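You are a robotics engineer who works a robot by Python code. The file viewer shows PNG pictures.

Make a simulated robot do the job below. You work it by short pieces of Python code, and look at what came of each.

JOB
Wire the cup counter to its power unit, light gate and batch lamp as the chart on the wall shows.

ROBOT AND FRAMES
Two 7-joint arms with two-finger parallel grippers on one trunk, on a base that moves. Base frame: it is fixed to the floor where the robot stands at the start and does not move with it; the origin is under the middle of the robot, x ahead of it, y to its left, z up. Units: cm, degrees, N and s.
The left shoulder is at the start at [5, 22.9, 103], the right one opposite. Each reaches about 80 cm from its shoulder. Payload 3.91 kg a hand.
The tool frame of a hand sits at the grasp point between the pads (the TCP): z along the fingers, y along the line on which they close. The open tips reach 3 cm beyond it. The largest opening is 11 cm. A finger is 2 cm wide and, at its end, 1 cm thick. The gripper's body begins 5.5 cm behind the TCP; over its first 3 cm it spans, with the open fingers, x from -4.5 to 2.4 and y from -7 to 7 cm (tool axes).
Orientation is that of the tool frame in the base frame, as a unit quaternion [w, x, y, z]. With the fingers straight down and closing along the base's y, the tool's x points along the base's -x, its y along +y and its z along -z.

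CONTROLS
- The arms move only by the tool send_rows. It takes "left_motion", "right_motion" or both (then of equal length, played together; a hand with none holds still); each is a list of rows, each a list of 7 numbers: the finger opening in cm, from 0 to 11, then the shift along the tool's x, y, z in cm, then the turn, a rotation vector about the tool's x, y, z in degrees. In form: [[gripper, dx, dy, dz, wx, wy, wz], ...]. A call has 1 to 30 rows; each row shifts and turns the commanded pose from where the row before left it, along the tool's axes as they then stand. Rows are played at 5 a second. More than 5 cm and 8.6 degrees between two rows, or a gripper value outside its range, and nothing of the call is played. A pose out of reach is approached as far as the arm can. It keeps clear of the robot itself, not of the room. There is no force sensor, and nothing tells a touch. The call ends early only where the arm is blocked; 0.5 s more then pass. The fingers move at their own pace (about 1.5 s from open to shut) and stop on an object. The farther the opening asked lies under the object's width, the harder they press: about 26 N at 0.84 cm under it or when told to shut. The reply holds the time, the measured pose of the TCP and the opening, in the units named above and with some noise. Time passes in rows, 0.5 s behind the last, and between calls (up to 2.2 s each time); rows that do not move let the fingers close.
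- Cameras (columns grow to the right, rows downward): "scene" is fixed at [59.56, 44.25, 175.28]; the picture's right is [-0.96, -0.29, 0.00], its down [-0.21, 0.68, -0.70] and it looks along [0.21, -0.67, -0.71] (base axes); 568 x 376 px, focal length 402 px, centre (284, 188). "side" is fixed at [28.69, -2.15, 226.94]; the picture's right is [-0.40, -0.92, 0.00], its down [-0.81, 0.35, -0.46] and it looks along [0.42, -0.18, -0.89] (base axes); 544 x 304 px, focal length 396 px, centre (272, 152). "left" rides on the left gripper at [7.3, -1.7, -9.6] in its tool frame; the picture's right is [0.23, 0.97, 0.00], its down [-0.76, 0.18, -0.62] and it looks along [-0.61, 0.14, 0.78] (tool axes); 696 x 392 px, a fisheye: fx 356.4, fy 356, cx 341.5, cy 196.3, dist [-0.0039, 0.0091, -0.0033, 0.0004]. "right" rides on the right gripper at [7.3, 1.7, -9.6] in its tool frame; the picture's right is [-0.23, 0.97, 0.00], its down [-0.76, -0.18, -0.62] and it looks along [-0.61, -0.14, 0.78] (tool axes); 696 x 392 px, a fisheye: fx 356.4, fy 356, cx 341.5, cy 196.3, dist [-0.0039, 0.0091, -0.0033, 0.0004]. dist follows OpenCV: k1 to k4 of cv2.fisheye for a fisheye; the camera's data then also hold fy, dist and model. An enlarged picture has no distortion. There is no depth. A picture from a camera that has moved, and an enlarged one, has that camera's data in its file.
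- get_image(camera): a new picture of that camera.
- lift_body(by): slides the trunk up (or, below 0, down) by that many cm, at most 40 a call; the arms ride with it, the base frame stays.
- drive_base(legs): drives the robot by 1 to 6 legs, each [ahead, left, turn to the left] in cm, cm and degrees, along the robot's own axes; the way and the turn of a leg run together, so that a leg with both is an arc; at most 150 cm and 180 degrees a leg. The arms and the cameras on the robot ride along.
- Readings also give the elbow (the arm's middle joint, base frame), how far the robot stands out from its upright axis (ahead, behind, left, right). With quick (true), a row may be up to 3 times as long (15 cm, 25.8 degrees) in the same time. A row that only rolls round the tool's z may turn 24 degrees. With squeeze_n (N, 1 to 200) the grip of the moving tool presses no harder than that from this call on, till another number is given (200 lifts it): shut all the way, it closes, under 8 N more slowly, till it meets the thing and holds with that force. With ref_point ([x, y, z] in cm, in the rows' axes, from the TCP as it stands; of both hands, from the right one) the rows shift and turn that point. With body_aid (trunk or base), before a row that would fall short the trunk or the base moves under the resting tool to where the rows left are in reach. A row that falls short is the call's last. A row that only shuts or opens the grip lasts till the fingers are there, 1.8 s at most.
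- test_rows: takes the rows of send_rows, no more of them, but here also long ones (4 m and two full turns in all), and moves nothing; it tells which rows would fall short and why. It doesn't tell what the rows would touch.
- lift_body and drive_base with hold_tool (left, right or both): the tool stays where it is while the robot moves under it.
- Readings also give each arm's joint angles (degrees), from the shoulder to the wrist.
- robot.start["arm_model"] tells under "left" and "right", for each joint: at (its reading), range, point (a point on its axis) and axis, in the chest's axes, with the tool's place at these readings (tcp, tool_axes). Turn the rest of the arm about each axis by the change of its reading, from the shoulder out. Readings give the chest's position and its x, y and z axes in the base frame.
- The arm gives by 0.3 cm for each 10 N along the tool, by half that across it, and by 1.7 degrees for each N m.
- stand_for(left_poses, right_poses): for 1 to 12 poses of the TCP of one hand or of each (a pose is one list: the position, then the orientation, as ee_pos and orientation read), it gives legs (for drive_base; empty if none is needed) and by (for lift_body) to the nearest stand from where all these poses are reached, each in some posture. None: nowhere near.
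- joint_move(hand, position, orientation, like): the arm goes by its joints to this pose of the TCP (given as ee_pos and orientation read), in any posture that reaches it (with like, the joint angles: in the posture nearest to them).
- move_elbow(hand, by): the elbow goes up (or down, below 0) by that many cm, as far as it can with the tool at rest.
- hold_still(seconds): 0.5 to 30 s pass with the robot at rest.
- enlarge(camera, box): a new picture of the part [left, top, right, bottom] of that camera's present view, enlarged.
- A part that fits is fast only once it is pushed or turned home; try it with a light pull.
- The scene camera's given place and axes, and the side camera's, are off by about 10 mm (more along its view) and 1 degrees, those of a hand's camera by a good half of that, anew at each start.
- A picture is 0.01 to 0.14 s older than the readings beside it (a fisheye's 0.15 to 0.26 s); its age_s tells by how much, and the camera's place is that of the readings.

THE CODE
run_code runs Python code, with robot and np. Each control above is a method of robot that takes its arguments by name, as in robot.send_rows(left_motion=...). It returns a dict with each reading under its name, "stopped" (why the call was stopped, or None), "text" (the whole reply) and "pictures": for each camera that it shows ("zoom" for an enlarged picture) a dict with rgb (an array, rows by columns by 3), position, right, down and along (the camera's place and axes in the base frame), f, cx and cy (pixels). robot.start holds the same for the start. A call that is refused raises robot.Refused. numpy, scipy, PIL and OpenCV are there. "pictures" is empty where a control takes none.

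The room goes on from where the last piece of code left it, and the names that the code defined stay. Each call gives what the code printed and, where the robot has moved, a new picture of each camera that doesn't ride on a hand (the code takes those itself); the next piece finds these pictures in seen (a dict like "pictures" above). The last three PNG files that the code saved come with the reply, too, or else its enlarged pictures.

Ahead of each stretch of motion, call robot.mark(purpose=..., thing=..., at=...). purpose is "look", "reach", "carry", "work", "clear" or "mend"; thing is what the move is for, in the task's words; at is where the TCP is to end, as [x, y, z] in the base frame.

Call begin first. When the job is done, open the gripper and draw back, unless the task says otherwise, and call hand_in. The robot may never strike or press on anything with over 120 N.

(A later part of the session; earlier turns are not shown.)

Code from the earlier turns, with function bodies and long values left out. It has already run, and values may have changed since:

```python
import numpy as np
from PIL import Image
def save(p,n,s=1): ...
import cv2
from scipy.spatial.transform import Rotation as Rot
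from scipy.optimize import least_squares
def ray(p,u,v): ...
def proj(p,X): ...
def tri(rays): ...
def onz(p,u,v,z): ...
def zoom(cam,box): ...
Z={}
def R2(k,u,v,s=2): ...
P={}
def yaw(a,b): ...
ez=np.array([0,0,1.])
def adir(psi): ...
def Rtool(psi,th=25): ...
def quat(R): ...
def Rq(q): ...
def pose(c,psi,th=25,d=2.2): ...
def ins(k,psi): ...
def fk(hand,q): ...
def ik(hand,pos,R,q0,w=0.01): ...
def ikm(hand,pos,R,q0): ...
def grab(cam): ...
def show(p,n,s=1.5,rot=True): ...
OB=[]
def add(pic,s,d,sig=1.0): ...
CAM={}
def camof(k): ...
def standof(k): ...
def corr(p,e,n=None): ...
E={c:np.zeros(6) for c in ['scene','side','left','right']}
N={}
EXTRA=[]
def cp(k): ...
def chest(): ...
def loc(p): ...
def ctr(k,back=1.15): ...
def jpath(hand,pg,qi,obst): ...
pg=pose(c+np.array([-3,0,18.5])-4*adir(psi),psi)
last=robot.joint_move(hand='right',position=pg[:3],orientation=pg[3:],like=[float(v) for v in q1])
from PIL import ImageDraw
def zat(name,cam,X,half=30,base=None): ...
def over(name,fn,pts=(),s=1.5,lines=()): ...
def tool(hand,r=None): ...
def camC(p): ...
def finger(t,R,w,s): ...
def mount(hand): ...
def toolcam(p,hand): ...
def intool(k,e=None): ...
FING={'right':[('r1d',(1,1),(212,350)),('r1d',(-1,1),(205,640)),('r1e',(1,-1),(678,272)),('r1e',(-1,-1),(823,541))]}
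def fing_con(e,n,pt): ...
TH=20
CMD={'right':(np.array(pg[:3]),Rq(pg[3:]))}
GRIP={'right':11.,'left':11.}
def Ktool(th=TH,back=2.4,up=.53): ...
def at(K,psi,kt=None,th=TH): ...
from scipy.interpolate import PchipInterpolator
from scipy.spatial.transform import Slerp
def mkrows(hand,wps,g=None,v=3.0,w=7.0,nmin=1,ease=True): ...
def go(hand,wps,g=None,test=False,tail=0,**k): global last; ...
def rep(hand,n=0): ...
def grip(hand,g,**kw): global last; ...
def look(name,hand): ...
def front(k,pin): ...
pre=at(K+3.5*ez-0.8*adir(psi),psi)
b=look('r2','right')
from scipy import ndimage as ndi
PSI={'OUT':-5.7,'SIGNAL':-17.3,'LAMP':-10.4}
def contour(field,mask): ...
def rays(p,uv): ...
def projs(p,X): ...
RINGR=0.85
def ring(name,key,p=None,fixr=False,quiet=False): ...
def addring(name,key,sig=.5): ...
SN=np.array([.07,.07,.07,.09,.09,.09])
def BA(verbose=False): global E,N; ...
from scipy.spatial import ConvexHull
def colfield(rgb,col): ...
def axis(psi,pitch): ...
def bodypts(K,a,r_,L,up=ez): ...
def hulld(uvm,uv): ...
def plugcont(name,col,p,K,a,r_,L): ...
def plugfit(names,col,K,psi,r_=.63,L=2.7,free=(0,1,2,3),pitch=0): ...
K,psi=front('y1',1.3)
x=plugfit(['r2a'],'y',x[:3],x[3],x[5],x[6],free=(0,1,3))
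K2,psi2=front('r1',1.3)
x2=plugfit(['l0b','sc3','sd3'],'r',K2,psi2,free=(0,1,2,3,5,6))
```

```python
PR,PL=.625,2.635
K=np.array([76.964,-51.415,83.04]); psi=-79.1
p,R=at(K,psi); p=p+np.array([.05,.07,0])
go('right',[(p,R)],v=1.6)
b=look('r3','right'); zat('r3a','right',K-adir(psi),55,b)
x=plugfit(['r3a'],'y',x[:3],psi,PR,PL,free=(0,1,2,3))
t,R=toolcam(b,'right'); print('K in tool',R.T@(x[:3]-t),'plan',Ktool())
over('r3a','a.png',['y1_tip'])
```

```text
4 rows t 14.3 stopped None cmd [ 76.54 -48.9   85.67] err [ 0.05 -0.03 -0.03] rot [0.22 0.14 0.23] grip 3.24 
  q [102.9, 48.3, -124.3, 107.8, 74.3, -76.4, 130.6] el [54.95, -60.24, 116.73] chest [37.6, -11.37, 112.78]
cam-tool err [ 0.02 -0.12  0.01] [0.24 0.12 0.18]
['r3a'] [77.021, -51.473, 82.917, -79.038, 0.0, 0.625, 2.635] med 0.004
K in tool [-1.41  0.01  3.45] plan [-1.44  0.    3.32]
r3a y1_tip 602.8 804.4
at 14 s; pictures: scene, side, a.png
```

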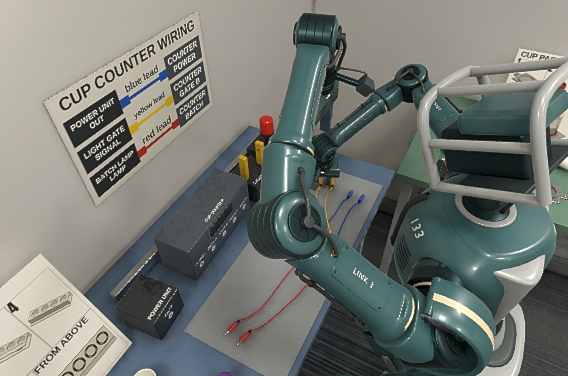

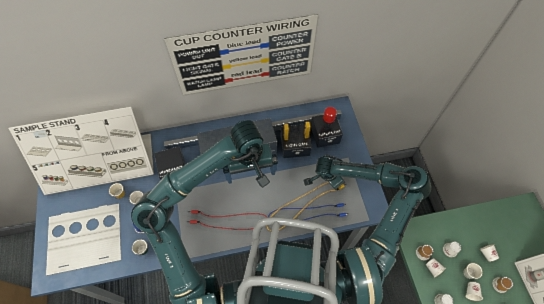

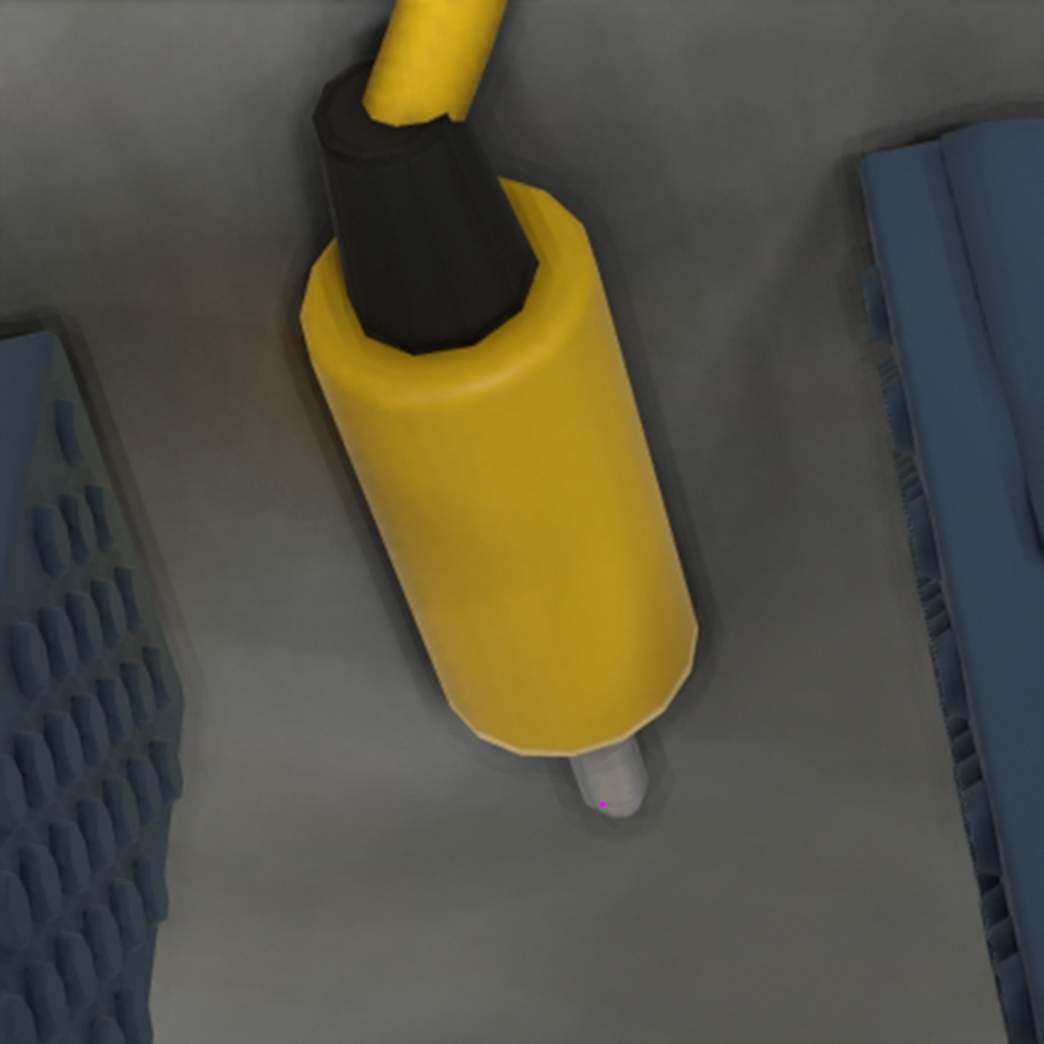

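```python
def shut(hand,d=(0,0,0),g=0.0):
    global last
    p,R=CMD[hand]; d=np.array(d,float)
    rows=([[g]+[float(a) for a in R.T@d]+[0,0,0]] if np.abs(d).max()>0 else [])+[[g,0,0,0,0,0,0]]*2
    last=robot.send_rows(**{hand+'_motion':rows}); CMD[hand]=(p+d,R); GRIP[hand]=g; rep(hand,len(rows))
shut('right',(0,0,-.1))
b=look('r4','right'); zat('r4a','right',K-adir(psi),55,b)
x4=plugfit(['r4a'],'y',x[:3],psi,PR,PL,free=(0,1,2,3))
t,R=toolcam(b,'right'); print('K in tool',R.T@(x4[:3]-t),'plan',Ktool())
over('r4a','a.png',[x4[:3]+1.3*adir(x4[3])])
```

```text
3 rows t 15.5 stopped None cmd [ 76.54 -48.9   85.57] err [ 0.05 -0.02  0.05] rot [ 0.24 -0.02  0.23] grip 1.09 
  q [102.8, 48.3, -124.3, 107.8, 74.2, -76.4, 130.6] el [54.95, -60.24, 116.73] chest [37.59, -11.36, 112.78]
cam-tool err [ 0.03 -0.12  0.1 ] [0.2  0.05 0.18]
['r4a'] [77.052, -51.421, 82.893, -78.825, 0.0, 0.625, 2.635] med 0.006
K in tool [-1.35  0.04  3.45] plan [-1.44  0.    3.32]
at 16 s; pictures: scene, side, a.png
```

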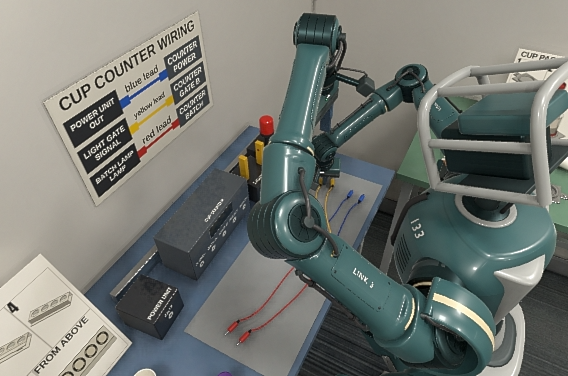

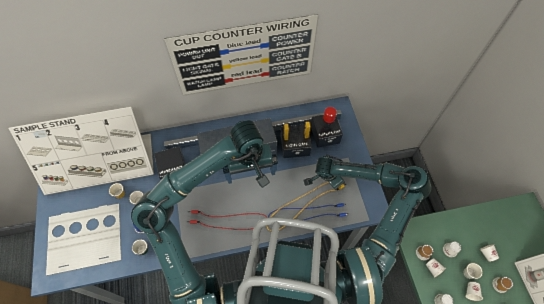

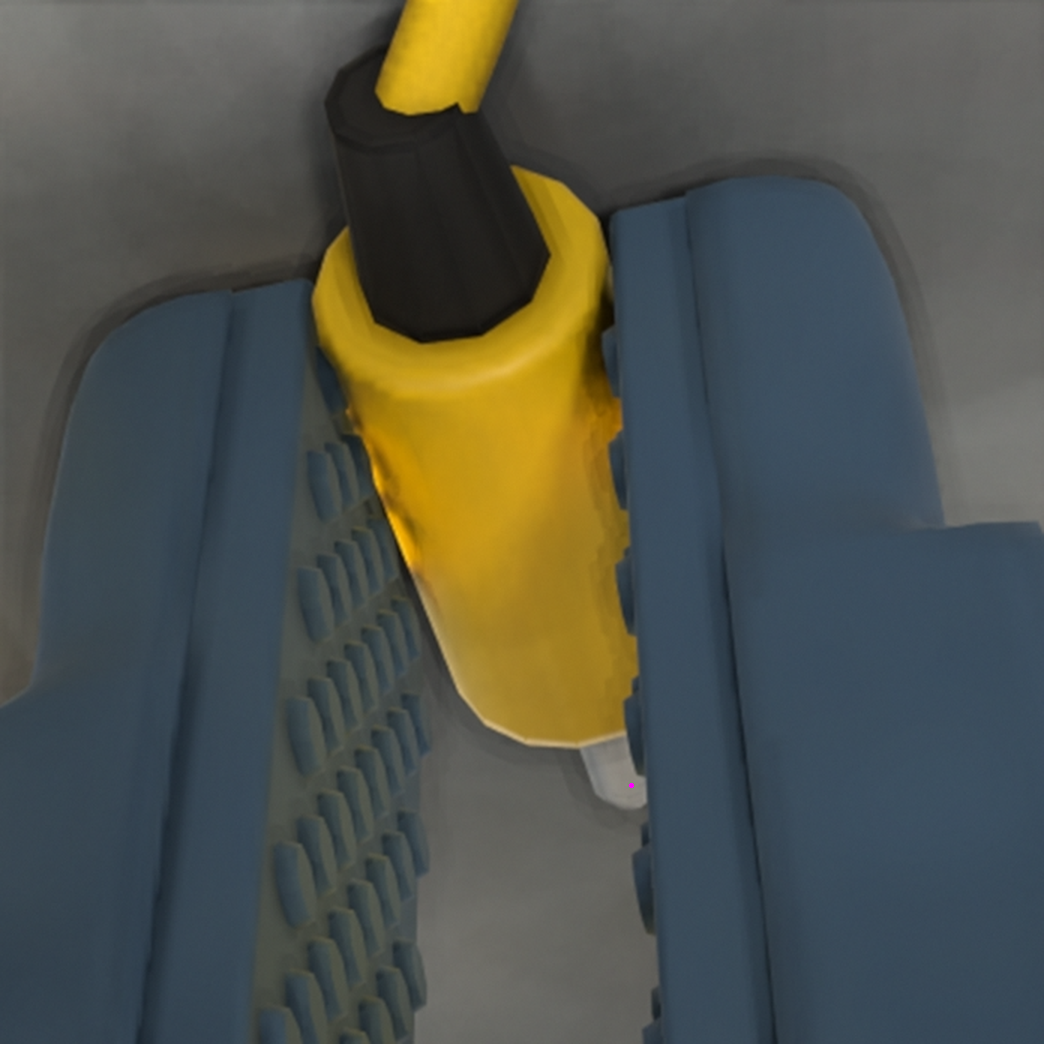

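```python
def held(name,col,kt0=None,r_=None,free=(0,1,2,3),pitch=0,psi=0):
    # plug pose in a level frame that rides with the tool
    R0=Rtool(0,TH); q=intool(name); p=dict(q)
    for k in('position','right','down','along'): p[k]=R0@q[k]
    K0=R0@(Ktool() if kt0 is None else kt0); r_=r_ or PR
    uv=plugcont(name,col,p,K0,adir(0),r_,PL); x0=np.r_[K0,psi,pitch]; free=list(free)
    def f(y):
        x=x0.copy(); x[free]=y; return hulld(projs(p,bodypts(x[:3],axis(x[3],x[4]),r_,PL)),uv)*15/p['f']/.01
    y=x0[free]
    for loss in('soft_l1','cauchy','cauchy'): s=least_squares(f,y,loss=loss); y=s.x
    x=x0.copy(); x[free]=y; a=axis(x[3],x[4])
    print(name,'held fwd/left/up',np.round(x[:3],3).tolist(),'yaw %.1f pitch %.1f'%(x[3],x[4]),'tip',np.round(x[:3]+1.3*a,3).tolist(),'med %.3f'%(np.median(np.abs(s.fun))*.01))
    return R0.T@x[:3],R0.T@a
held('r3a','y'); held('r3a','y',free=(0,1,2,3,4)); kt,ka=held('r4a','y'); held('r4a','y',free=(0,1,2,3,4))
a=adir(PSI['GATEB']); S=P['GATEB']
wps=[at(K+np.array([.8,1,3.5]),psi+3,kt),at([84,-37,89],-42,kt),at(S-5.5*a+ez*.8-2.0*adir(PSI['GATEB']+90),-14,kt),at(S-2.8*a,PSI['GATEB'],kt)]
go('right',wps,test=True)
robot.mark(purpose='carry',thing='yellow lead, first plug to counter GATE B',at=[float(v) for v in wps[-1][0]])
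go('right',wps,tail=1)
b=look('r5','right'); over('r5','a.png',['GATEA','GATEB','FAULT','BATCH','POWER'])
zat('r5a','right',S-2.5*a,65,b); over('r5a','b.png',['GATEB']); held('r5a','y',kt); held('r5a','y',kt,free=(0,1,2,3,4))
```

```text
r3a held fwd/left/up [2.492, 0.006, -2.754] yaw 0.3 pitch 0.0 tip [3.792, 0.013, -2.754] med 0.004
r3a held fwd/left/up [2.525, 0.005, -2.772] yaw 0.4 pitch 0.5 tip [3.825, 0.013, -2.76] med 0.003
r4a held fwd/left/up [2.448, 0.036, -2.776] yaw 0.5 pitch 0.0 tip [3.748, 0.047, -2.776] med 0.005
r4a held fwd/left/up [2.444, 0.036, -2.773] yaw 0.5 pitch -0.1 tip [3.744, 0.047, -2.774] med 0.006
15 every row is in reach
16 rows t 19.0 stopped None cmd [ 92.22 -18.07  89.12] err [-0.08  0.08  0.05] rot [ 0.05  0.01 -0.06] grip 1.09 
  q [95.8, 2.7, -109.7, 73.9, 81.4, -66.2, 73.4] el [68.66, -40.27, 115.43] chest [37.6, -11.18, 112.96]
cam-tool err [0.08 0.07 0.2 ] [-0.09  0.07  0.01]
r5 GATEA 707.0 265.2
r5 GATEB 544.4 295.0
r5 FAULT 389.7 322.9
r5 BATCH 264.1 345.2
r5 POWER 850.2 238.7
r5a GATEB 593.5 755.6
r5a held fwd/left/up [2.183, 0.062, -2.482] yaw -0.2 pitch 0.0 tip [3.483, 0.056, -2.482] med 0.009
r5a held fwd/left/up [2.586, 0.009, -2.712] yaw 0.3 pitch 5.6 tip [3.88, 0.017, -2.586] med 0.005
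at 19 s; pictures: scene, side, a.png, b.png
```

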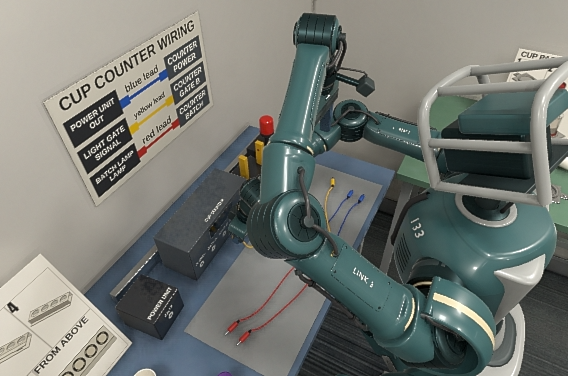

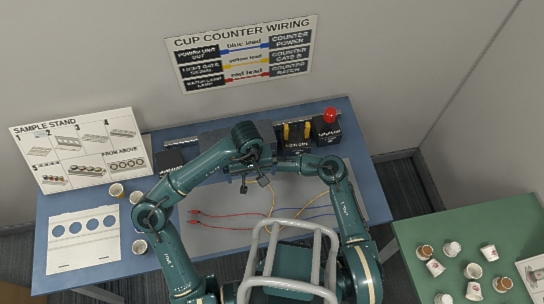

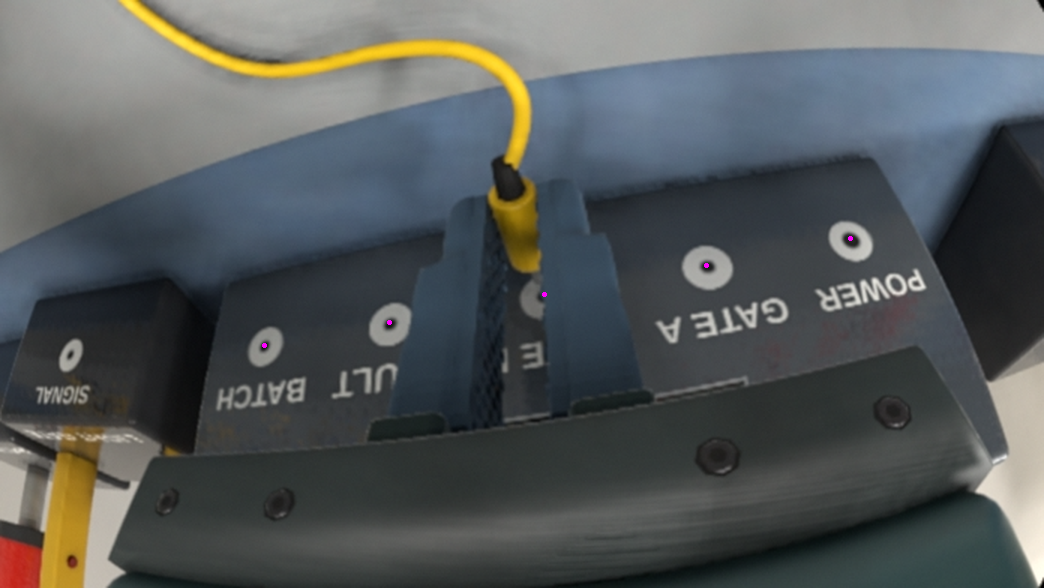

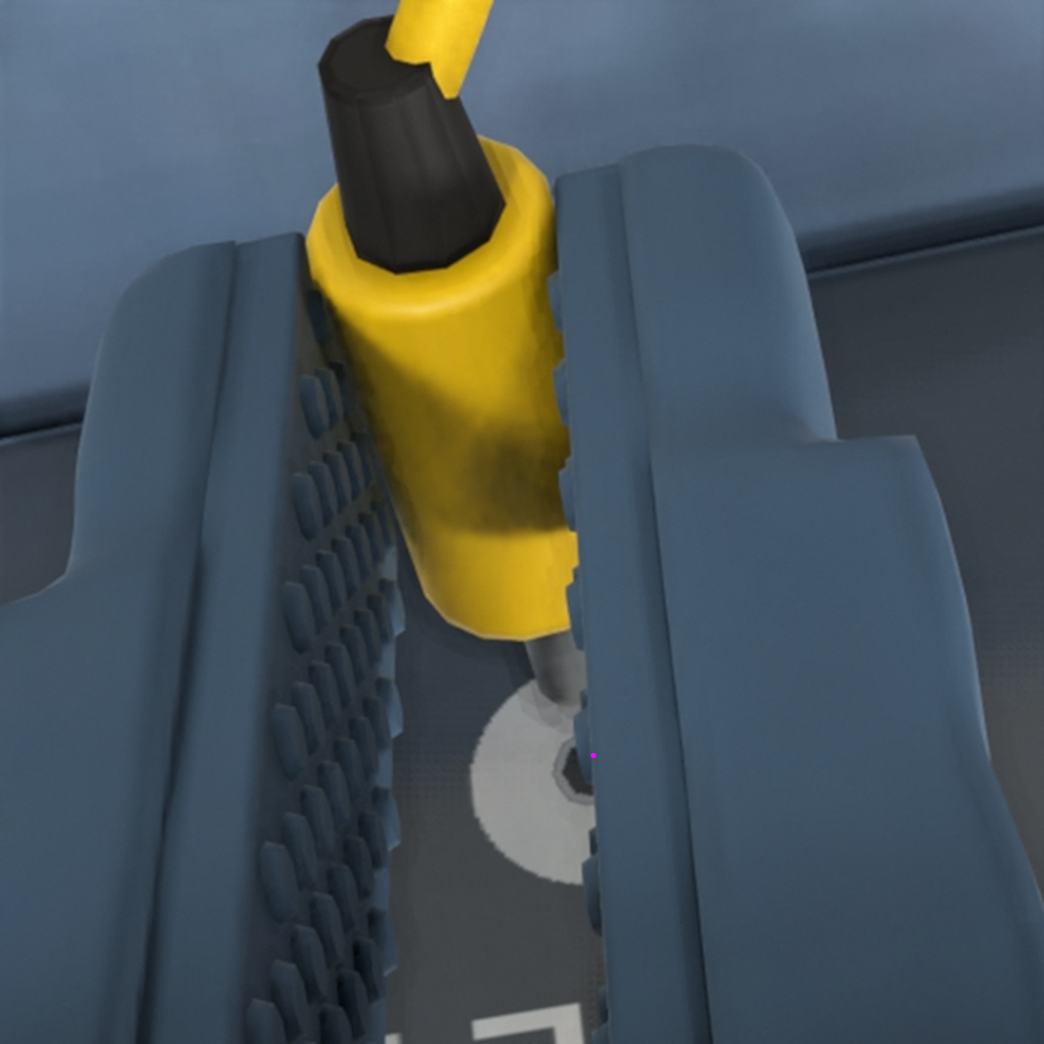

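```python
for k in ('GATEA','POWER','BATCH','FAULT','SIGNAL'):
    zat('r5'+k,'right',P[k],32,b); addring('r5'+k,k,1.0)
addring('r5a','GATEB',1.5)
BA(True)
zat('sc6','scene',S-2*a,32); over('sc6','a.png',['GATEB'],2)
zat('sd6','side',S-2*a,26); over('sd6','b.png',['GATEB'],2)
zat('l6','left',S-2*a,30); over('l6','c.png',['GATEB'],1.5)
```

```text
r5GATEA GATEA left 0.006 up 0.103 r 0.854 inl 1.00
r5POWER POWER left -0.012 up 0.107 r 0.855 inl 1.00
r5BATCH BATCH left 0.095 up 0.096 r 0.855 inl 1.00
r5FAULT FAULT left 0.056 up 0.095 r 0.852 inl 0.86
r5SIGNAL SIGNAL left 0.169 up 0.087 r 0.855 inl 1.00
r5a GATEB left 0.015 up 0.108 r 0.839 inl 0.54
rms 0.30 bad []
left [-0.12 -0.09 -0.42 -0.24 -0.66 -0.04] [0.13 0.2  0.14 0.19 0.13 0.12]
right [-0.1   0.04  0.1   0.22 -0.44 -0.07] [0.04 0.08 0.11 0.12 0.1  0.08]
BATCH [ 95.67 -29.91  86.41] [0.08 0.08 0.13]
FAULT [ 96.54 -24.37  86.41] [0.08 0.08 0.13]
GATEA [ 98.28 -13.29  86.41] [0.09 0.09 0.13]
GATEB [ 97.41 -18.84  86.42] [0.09 0.09 0.13]
LAMP [ 91.37 -54.89  86.42] [0.07 0.09 0.13]
OUT [100.1    7.64  86.42] [0.13 0.11 0.14]
POWER [99.15 -7.75 86.42] [0.1  0.09 0.13]
SIGNAL [ 91.71 -40.57  86.41] [0.07 0.08 0.13]
mat_bl [96.84  8.9  82.45] [0.13 0.11 0.14]
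mat_br [ 83.4  -59.77  82.44] [0.07 0.09 0.14]
mat_fr [ 56.96 -54.53  82.44] [0.08 0.08 0.13]
[27.87, 0.88, 128.25] [ 0.02  0.   -0.   -0.01  0.03  0.  ]
[30.91, -27.54, 130.69] [-0.01  0.01 -0.   -0.01 -0.02 -0.01]
[62.68, -44.27, 140.77] [ 0.06 -0.01 -0.03  0.01  0.09 -0.01]
[65.3, -15.76, 138.01] [-0.02 -0.01 -0.    0.   -0.05 -0.  ]
[72.47, -34.2, 109.18] [ 0.06 -0.03  0.02  0.03  0.03  0.04]
[76.1, -37.89, 95.59] [-0.03  0.05  0.01 -0.02 -0.04 -0.02]
[82.54, -14.76, 95.86] [-0.01 -0.03 -0.    0.01 -0.05 -0.01]
sc6 GATEB 489.7 345.7
sd6 GATEB 525.4 249.8
l6 GATEB 509.8 642.5
at 19 s; pictures: a.png, b.png, c.png
```

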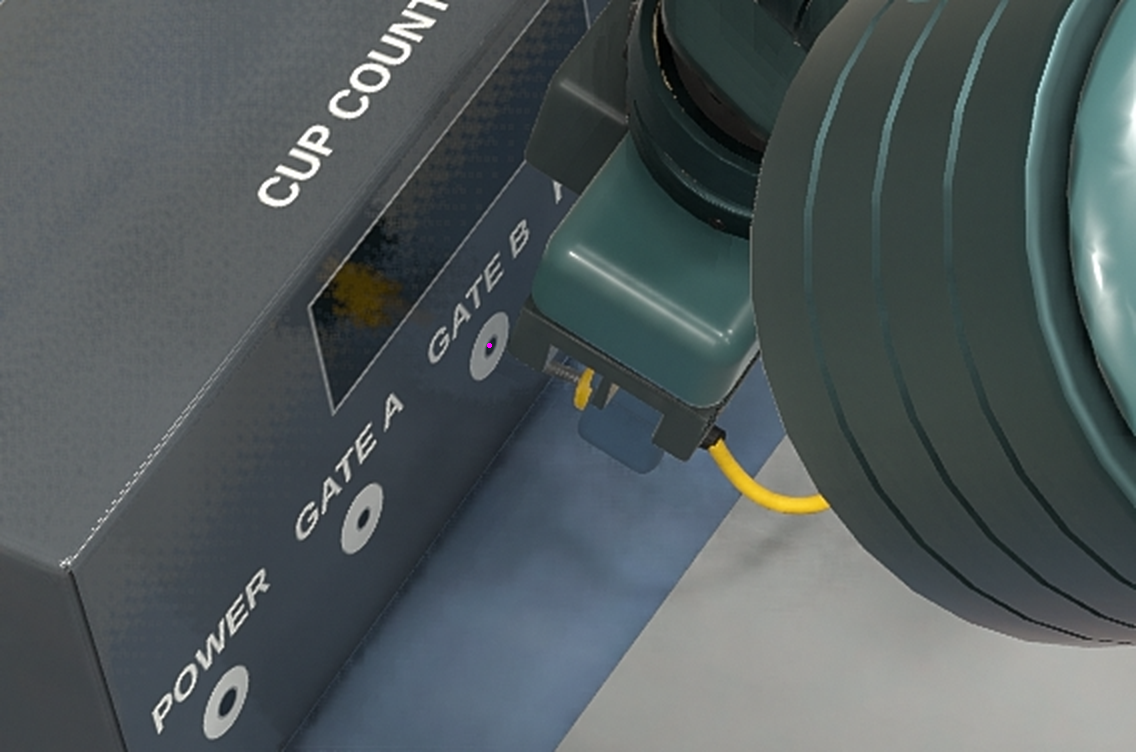

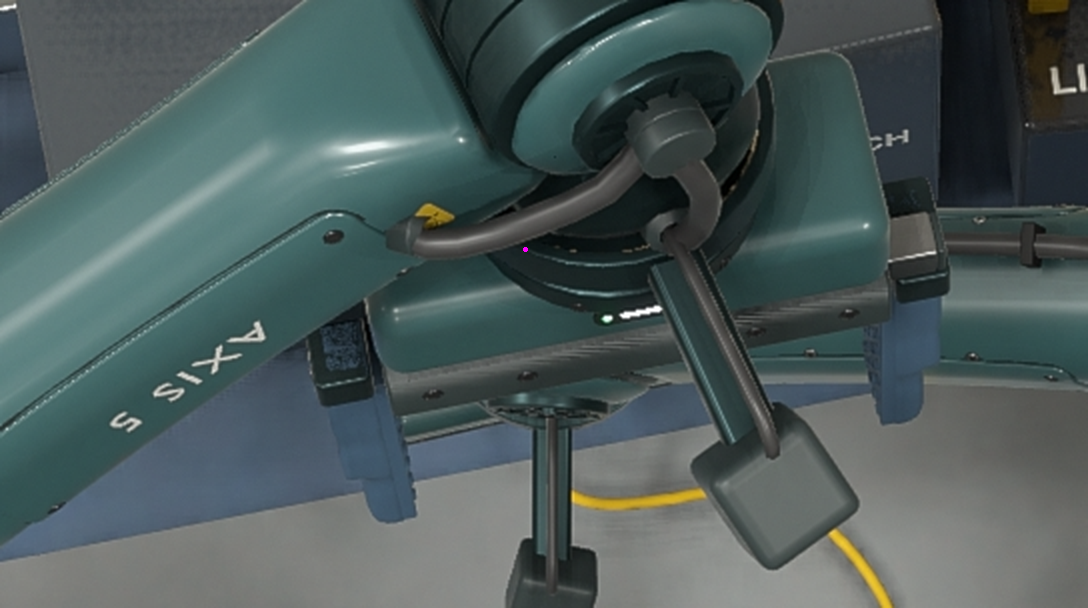

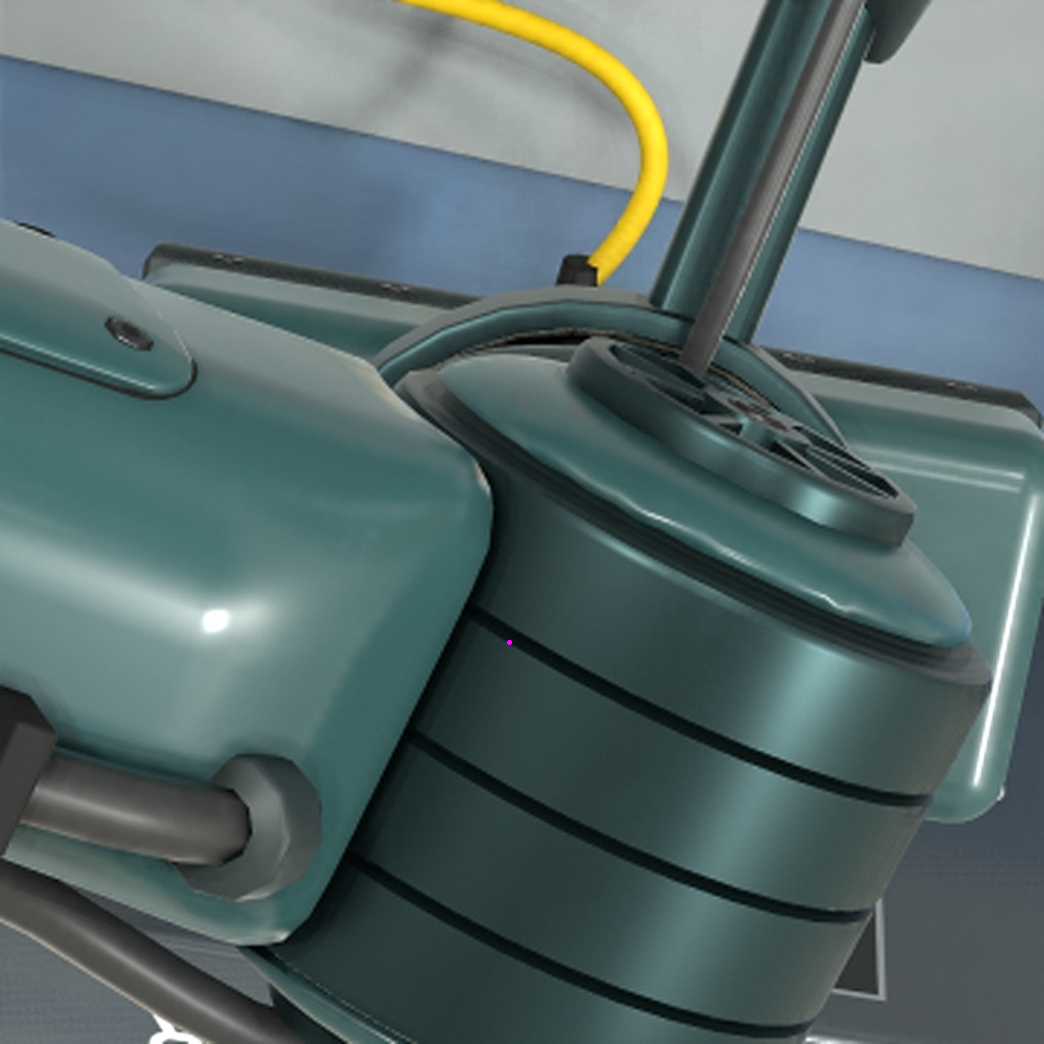

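```python
def crop(name,fn,box,s,pts=(),lines=()):
    p=cp(name); im=Image.fromarray(Z[name]['rgb']).crop(box); im=im.resize((im.width*s,im.height*s),Image.BICUBIC); d=ImageDraw.Draw(im)
    for X in pts:
        u,v=(proj(p,X)-box[:2])*s; d.ellipse([u-2,v-2,u+2,v+2],fill=(255,0,255))
    for L in lines: d.line([tuple((proj(p,X)-box[:2])*s) for X in L],fill=(0,255,0),width=1)
    im.save(fn)
def toolw(name):
    hand=camof(name); p=cp(name); q=intool(name); R=camC(p)@camC(q).T; return p['position']-R@q['position'],R
def model(K,a,pin=1.3,pr=.18,r_=None):
    r_=r_ or PR; l=np.cross(ez,a); l/=np.linalg.norm(l); u=np.cross(a,l); tt=np.linspace(0,2*np.pi,25); c=np.outer(np.cos(tt),l)+np.outer(np.sin(tt),u)
    return [K+c*r_,K-PL*a+c*r_,K+(pin-pr)*a+c*pr,K-(PL+.95)*a+c*.28,[K+pin*a,K-(PL+.95)*a]]
kt,ka=held('r5a','y',kt,free=(0,1,2,3,4))
t,R=toolw('r5a'); Kw=t+R@kt; aw=R@ka; print(t,Kw,aw,'rel socket',(Kw+1.3*aw-P['GATEB'])@np.column_stack([a,adir(PSI['GATEB']+90),ez]))
crop('sc6','a.png',(225,145,385,245),7,lines=model(Kw,aw)); crop('r5a','b.png',(170,0,470,600),2,lines=model(Kw,aw)); crop('l6','c.png',(340,140,440,220),8,lines=model(Kw,aw))
```

```text
r5a held fwd/left/up [2.549, 0.021, -2.677] yaw 0.3 pitch 5.6 tip [3.843, 0.028, -2.55] med 0.005
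[ 92.27 -18.    89.29] [ 94.78 -18.37  86.61] [ 0.98 -0.15  0.1 ] rel socket [-1.38  0.06  0.32]
at 19 s; pictures: a.png, b.png, c.png
```

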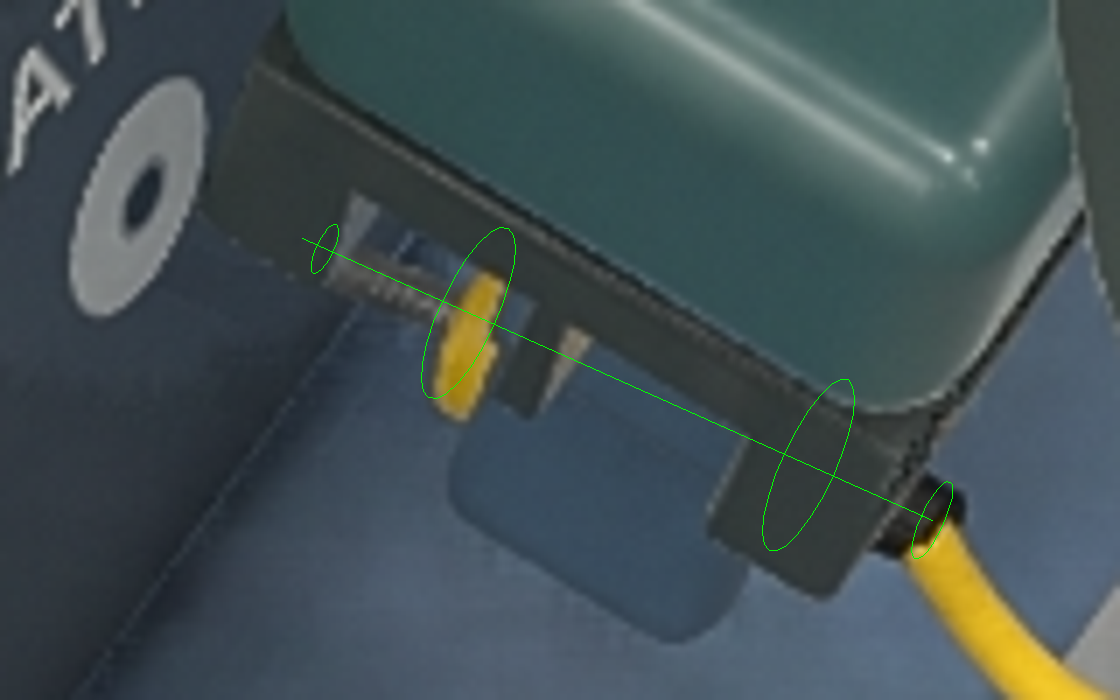

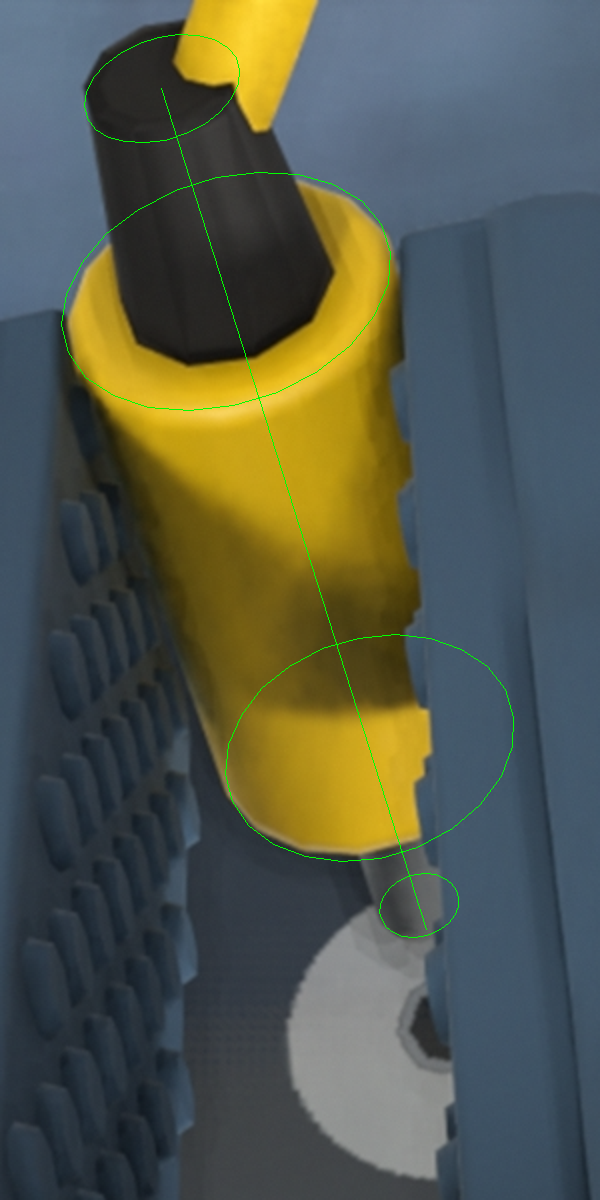

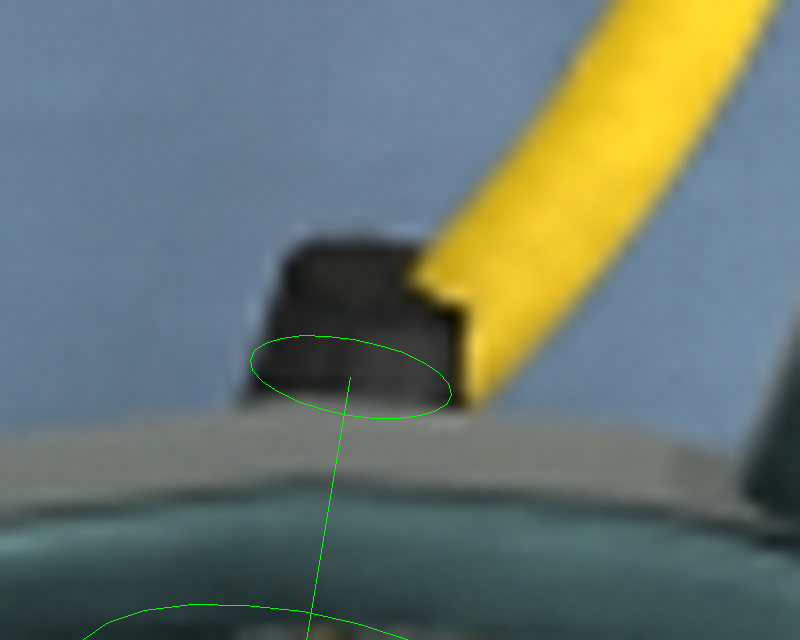

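```python
def frame(a,up=ez):
    l=np.cross(up,a); l/=np.linalg.norm(l); return np.column_stack([a,l,np.cross(a,l)])
def sockF(key): return np.column_stack([adir(PSI[key]),adir(PSI[key]+90),ez])
def aim(hand,name,key,kt,ka,gap,off=(0,0),lev=1.0,rot=True,pin=1.3):
    # commanded pose that puts the pin's tip 'gap' before the hole, with the plug on the socket's axis
    t,R=toolw(name); pc,Rc=CMD[hand]; F=sockF(key); aw=R@ka; tip=t+R@(kt+pin*ka)
    print('tip rel socket',(tip-P[key])@F,'yaw %.1f pitch %.1f'%(np.degrees(np.arctan2(aw@F[:,1],aw@F[:,0])),np.degrees(np.arcsin(aw[2]))),'tool-cmd',t-pc)
    w=np.cross(aw,F[:,0]); D=Rot.from_rotvec(w/np.linalg.norm(w)*np.arcsin(np.linalg.norm(w))*lev*rot).as_matrix()
    tip2=P[key]+F@np.array([-gap,off[0],off[1]]); t2=tip2-D@R@(kt+pin*ka)
    return pc+(t2-t),D@Rc
kt=kt+Rtool(0,TH).T@np.array([-.03,0,.01])
w=aim('right','r5a','GATEB',kt,ka,.45); 
robot.mark(purpose='work',thing='yellow plug into counter GATE B',at=[float(v) for v in w[0]+1.75*a])
go('right',[w],v=.6,w=2.5,tail=1)
def resect(pre,hand,keys,base,sig=1.0,half=30):
    for k in keys:
        zat(pre+k,hand,P[k],half,base); addring(pre+k,k,sig)
b=look('r6','right'); zat('r6a','right',S-1.5*a,62,b); resect('r6','right',['GATEA','POWER','BATCH','FAULT'],b); BA()
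kt6,ka6=held('r6a','y',kt,free=(0,1,2,3,4),pitch=5)
aim('right','r6a','GATEB',kt6,ka6,.45); t,R=toolw('r6a'); ring('r6a','GATEB',fixr=True)
crop('r6a','b.png',(170,0,520,650),2,pts=[P['GATEB']],lines=model(t+R@kt6,R@ka6))
zat('sc7','scene',S-2*a,32); crop('sc7','a.png',(205,135,365,235),7,pts=[P['GATEB']],lines=model(t+R@kt6,R@ka6)); save(Z['sc7'],'c.png',2)
```

```text
tip rel socket [-1.41  0.06  0.33] yaw 0.3 pitch 5.5 tool-cmd [0.05 0.07 0.17]
5 rows t 20.3 stopped None cmd [ 93.42 -18.3   89.15] err [ 0.07 -0.02  0.01] rot [-0.16 -0.04 -0.14] grip 1.09 
  q [94.2, 0.4, -108.3, 64.8, 88.5, -68.6, 64.2] el [68.94, -39.1, 114.66] chest [37.77, -11.22, 113.05]
cam-tool err [ 0.01 -0.05  0.06] [-0.17 -0.05 -0.16]
r6GATEA GATEA left -0.168 up -0.036 r 0.860 inl 1.00
r6POWER POWER left -0.166 up -0.037 r 0.861 inl 1.00
r6BATCH BATCH left -0.197 up -0.021 r 0.862 inl 1.00
r6FAULT FAULT left -0.181 up -0.027 r 0.861 inl 1.00
rms 0.29 bad []
left [-0.17 -0.11 -0.35 -0.25 -0.69 -0.01] [0.13 0.2  0.14 0.19 0.13 0.12]
right [-0.1   0.04  0.16  0.22 -0.47 -0.05] [0.04 0.08 0.1  0.11 0.09 0.07]
r6a held fwd/left/up [2.585, 0.021, -2.705] yaw 0.3 pitch 5.6 tip [3.878, 0.028, -2.579] med 0.005
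tip rel socket [-0.42  0.08 -0.1 ] yaw 0.3 pitch 0.1 tool-cmd [0.03 0.05 0.07]
r6a GATEB left 0.002 up 0.008 r 0.844 inl 0.44
at 20 s; pictures: scene, side, b.png, a.png, c.png
```

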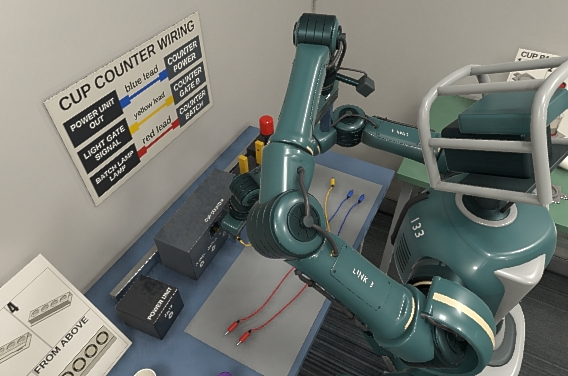

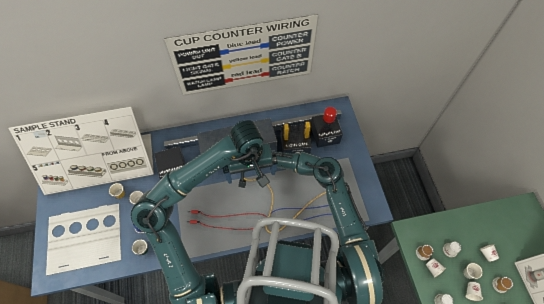

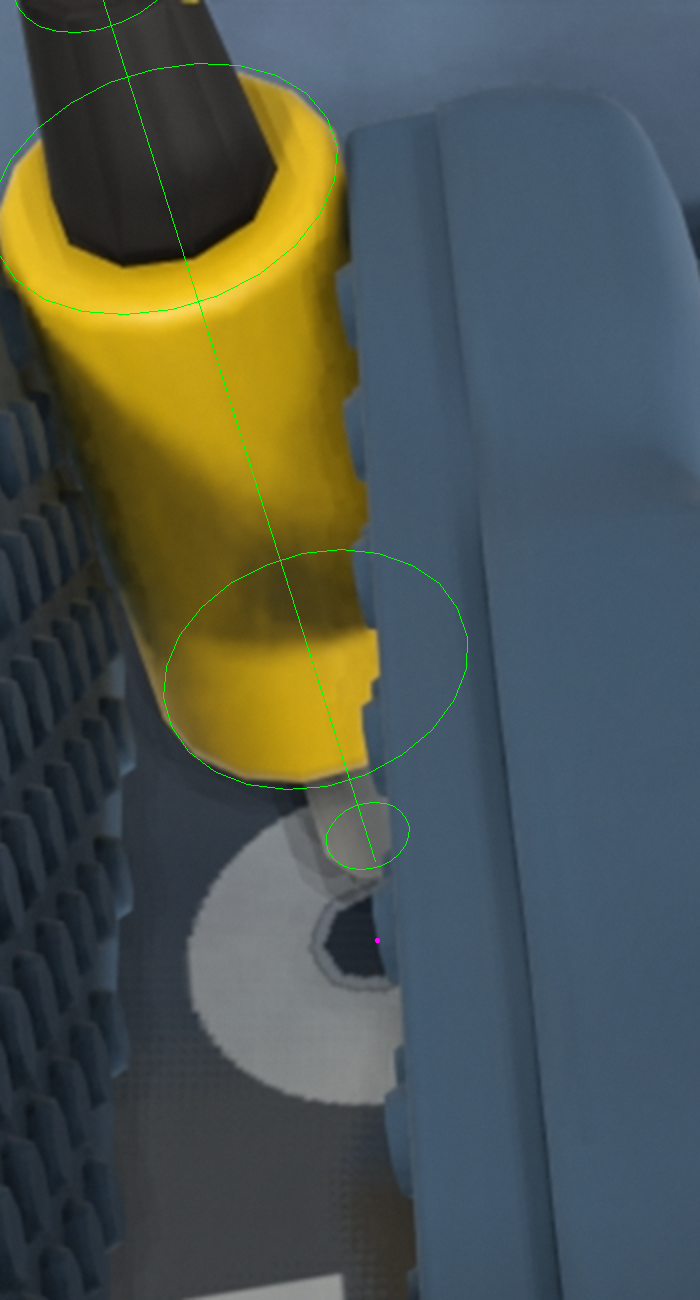

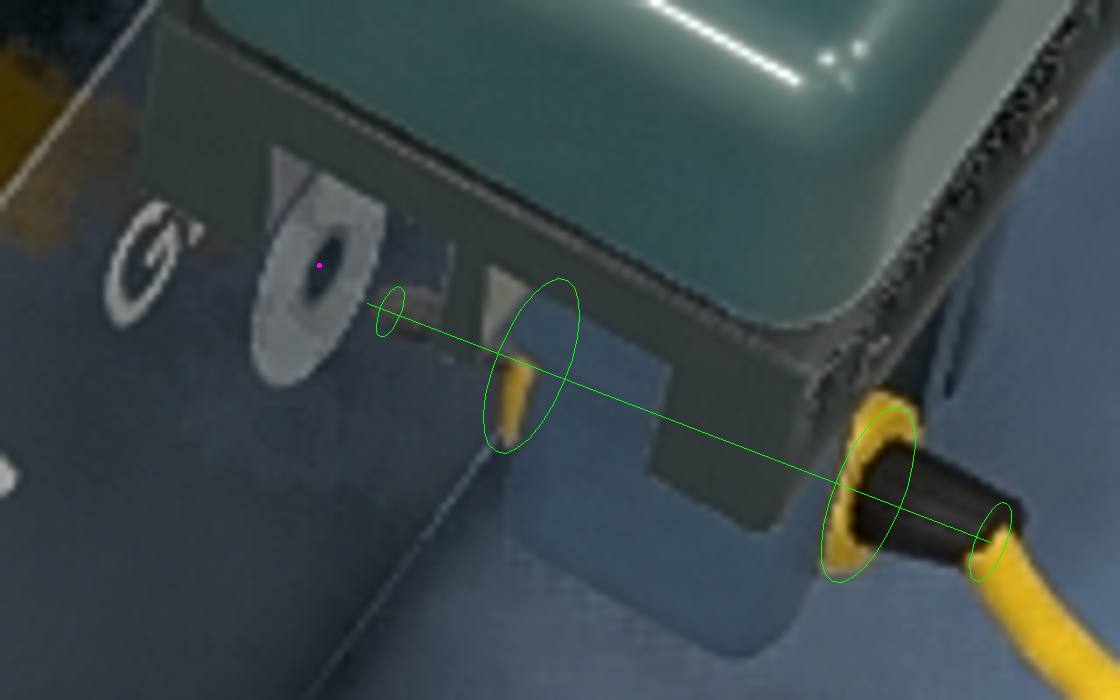

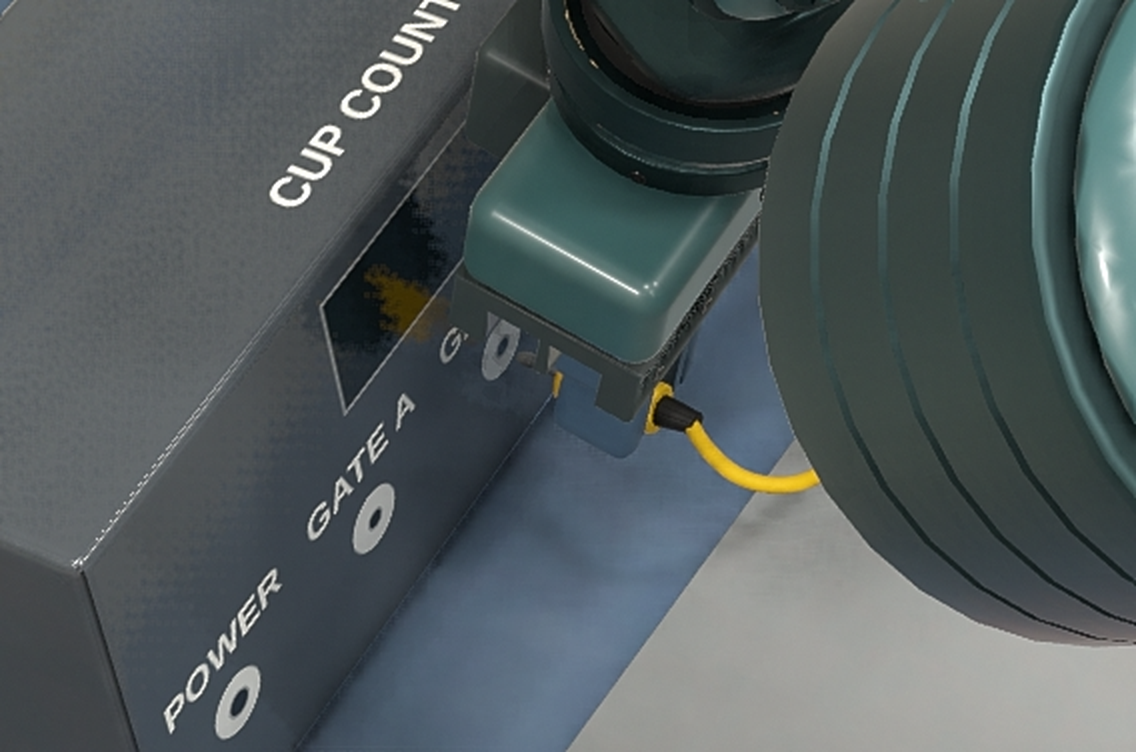

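```python
for nm,tn,uvs in (('sc7','r6a',[(467,147),(478,45),(457,273)]),('sc6','r5a',[(527,162),(556,76),(528,308)])):
    t,R=toolw(tn)
    for (u,v),xx in zip(uvs,(-4.5,-4.5,-2.4)):
        o,d=ray(cp(nm),u/2,v/2); o=R.T@(o-t); d=R.T@d; X=o+d*(xx-o[0])/d[0]; print(nm,X,'rel socket',(t+R@X-P['GATEB'])@sockF('GATEB'))
print('top edge',(P['cc_tl']-P['GATEB'])@sockF('GATEB'),(P['cc_tr']-P['GATEB'])@sockF('GATEB'))
t,R=toolw('r6a'); print('stated corner',(t+R@np.array([-4.5,0,-5.5])-P['GATEB'])@sockF('GATEB'),'finger front corner',(t+R@np.array([-1,0,3])-P['GATEB'])@sockF('GATEB'))
```

```text
sc7 [-4.5   0.93 -4.84] rel socket [-0.89  0.96  8.65]
sc7 [-4.5   1.27 -9.2 ] rel socket [-1.99  1.29 12.87]
sc7 [-2.4   5.09 -6.85] rel socket [-3.43  5.11 10.08]
sc6 [-4.5   0.48 -4.25] rel socket [-2.47  0.52  8.44]
sc6 [-4.5   0.68 -8.19] rel socket [-3.81  0.71 12.14]
sc6 [-2.4   4.17 -5.15] rel socket [-4.74  4.2   8.57]
top edge [ 0.23 14.32  8.82] [  0.06 -14.25   9.02]
stated corner [-1.06  0.02  9.29] finger front corner [-2.31  0.05  0.18]
at 20 s; pictures: none, as the robot has not moved
```

```python
def push(hand,key,steps,g=None,tail=1,**kw):
    global last
    F=sockF(key); p,R=CMD[hand]; g=GRIP[hand] if g is None else g
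    rows=[[g]+[float(v) for v in R.T@F@np.array(s,float)]+[0,0,0] for s in steps]+[[g,0,0,0,0,0,0]]*tail
    last=robot.send_rows(**{hand+'_motion':rows},**kw); CMD[hand]=(p+F@np.array(steps,float).sum(0),R); GRIP[hand]=g; rep(hand,len(rows))
push('right','GATEB',[(.2,-.08,.05),(.2,0,0),(.25,0,0),(.3,0,0),(.35,0,0),(.35,0,0),(.25,0,0)])
def rel(name,key,kt,ka,pin=1.3):
    t,R=toolw(name); F=sockF(key); aw=R@ka; pc,Rc=CMD[camof(name)]
    print('front rel socket',(t+R@kt-P[key])@F,'tip',(t+R@(kt+pin*ka)-P[key])@F,'yaw %.1f pitch %.1f'%(np.degrees(np.arctan2(aw@F[:,1],aw@F[:,0])),np.degrees(np.arcsin(aw[2]))),'tool-cmd',(t-pc)@F)
b=look('r7','right'); zat('r7a','right',S-1.2*a,62,b); resect('r7','right',['GATEA','POWER','BATCH','FAULT'],b); BA()
kt7,ka7=held('r7a','y',kt,free=(0,1,2,3,4),pitch=5); rel('r7a','GATEB',kt7,ka7)
over('r7a','a.png',['GATEB']); zat('sc8','scene',S-2*a,32); save(Z['sc8'],'b.png',2)
```

```text
8 rows t 21.9 stopped None cmd [ 95.28 -18.67  89.2 ] err [-0.38  0.14  0.03] rot [-0.    0.53 -0.17] grip 1.09 
  q [92.9, -1.5, -107.3, 58.5, 89.6, -69.5, 59.6] el [69.33, -38.27, 113.95] chest [37.56, -11.26, 112.96]
cam-tool err [-0.45  0.04  0.  ] [-0.09  0.66 -0.11]
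r7GATEA GATEA left -0.117 up -0.048 r 0.856 inl 1.00
r7POWER POWER left -0.140 up -0.045 r 0.855 inl 1.00
r7BATCH BATCH left -0.114 up -0.056 r 0.862 inl 1.00
r7FAULT FAULT left -0.100 up -0.051 r 0.860 inl 1.00
rms 0.29 bad []
left [-0.18 -0.11 -0.3  -0.24 -0.72  0.02] [0.13 0.2  0.13 0.19 0.12 0.12]
right [-0.09  0.04  0.2   0.24 -0.49 -0.03] [0.04 0.08 0.1  0.11 0.09 0.07]
r7a held fwd/left/up [2.585, 0.03, -2.708] yaw 0.5 pitch 5.4 tip [3.879, 0.042, -2.586] med 0.005
front rel socket [-0.38  0.03 -0.07] tip [ 0.92  0.04 -0.09] yaw 0.5 pitch -0.8 tool-cmd [-0.47  0.04  0.05]
r7a GATEB 527.0 690.6
at 22 s; pictures: scene, side, a.png, b.png
```

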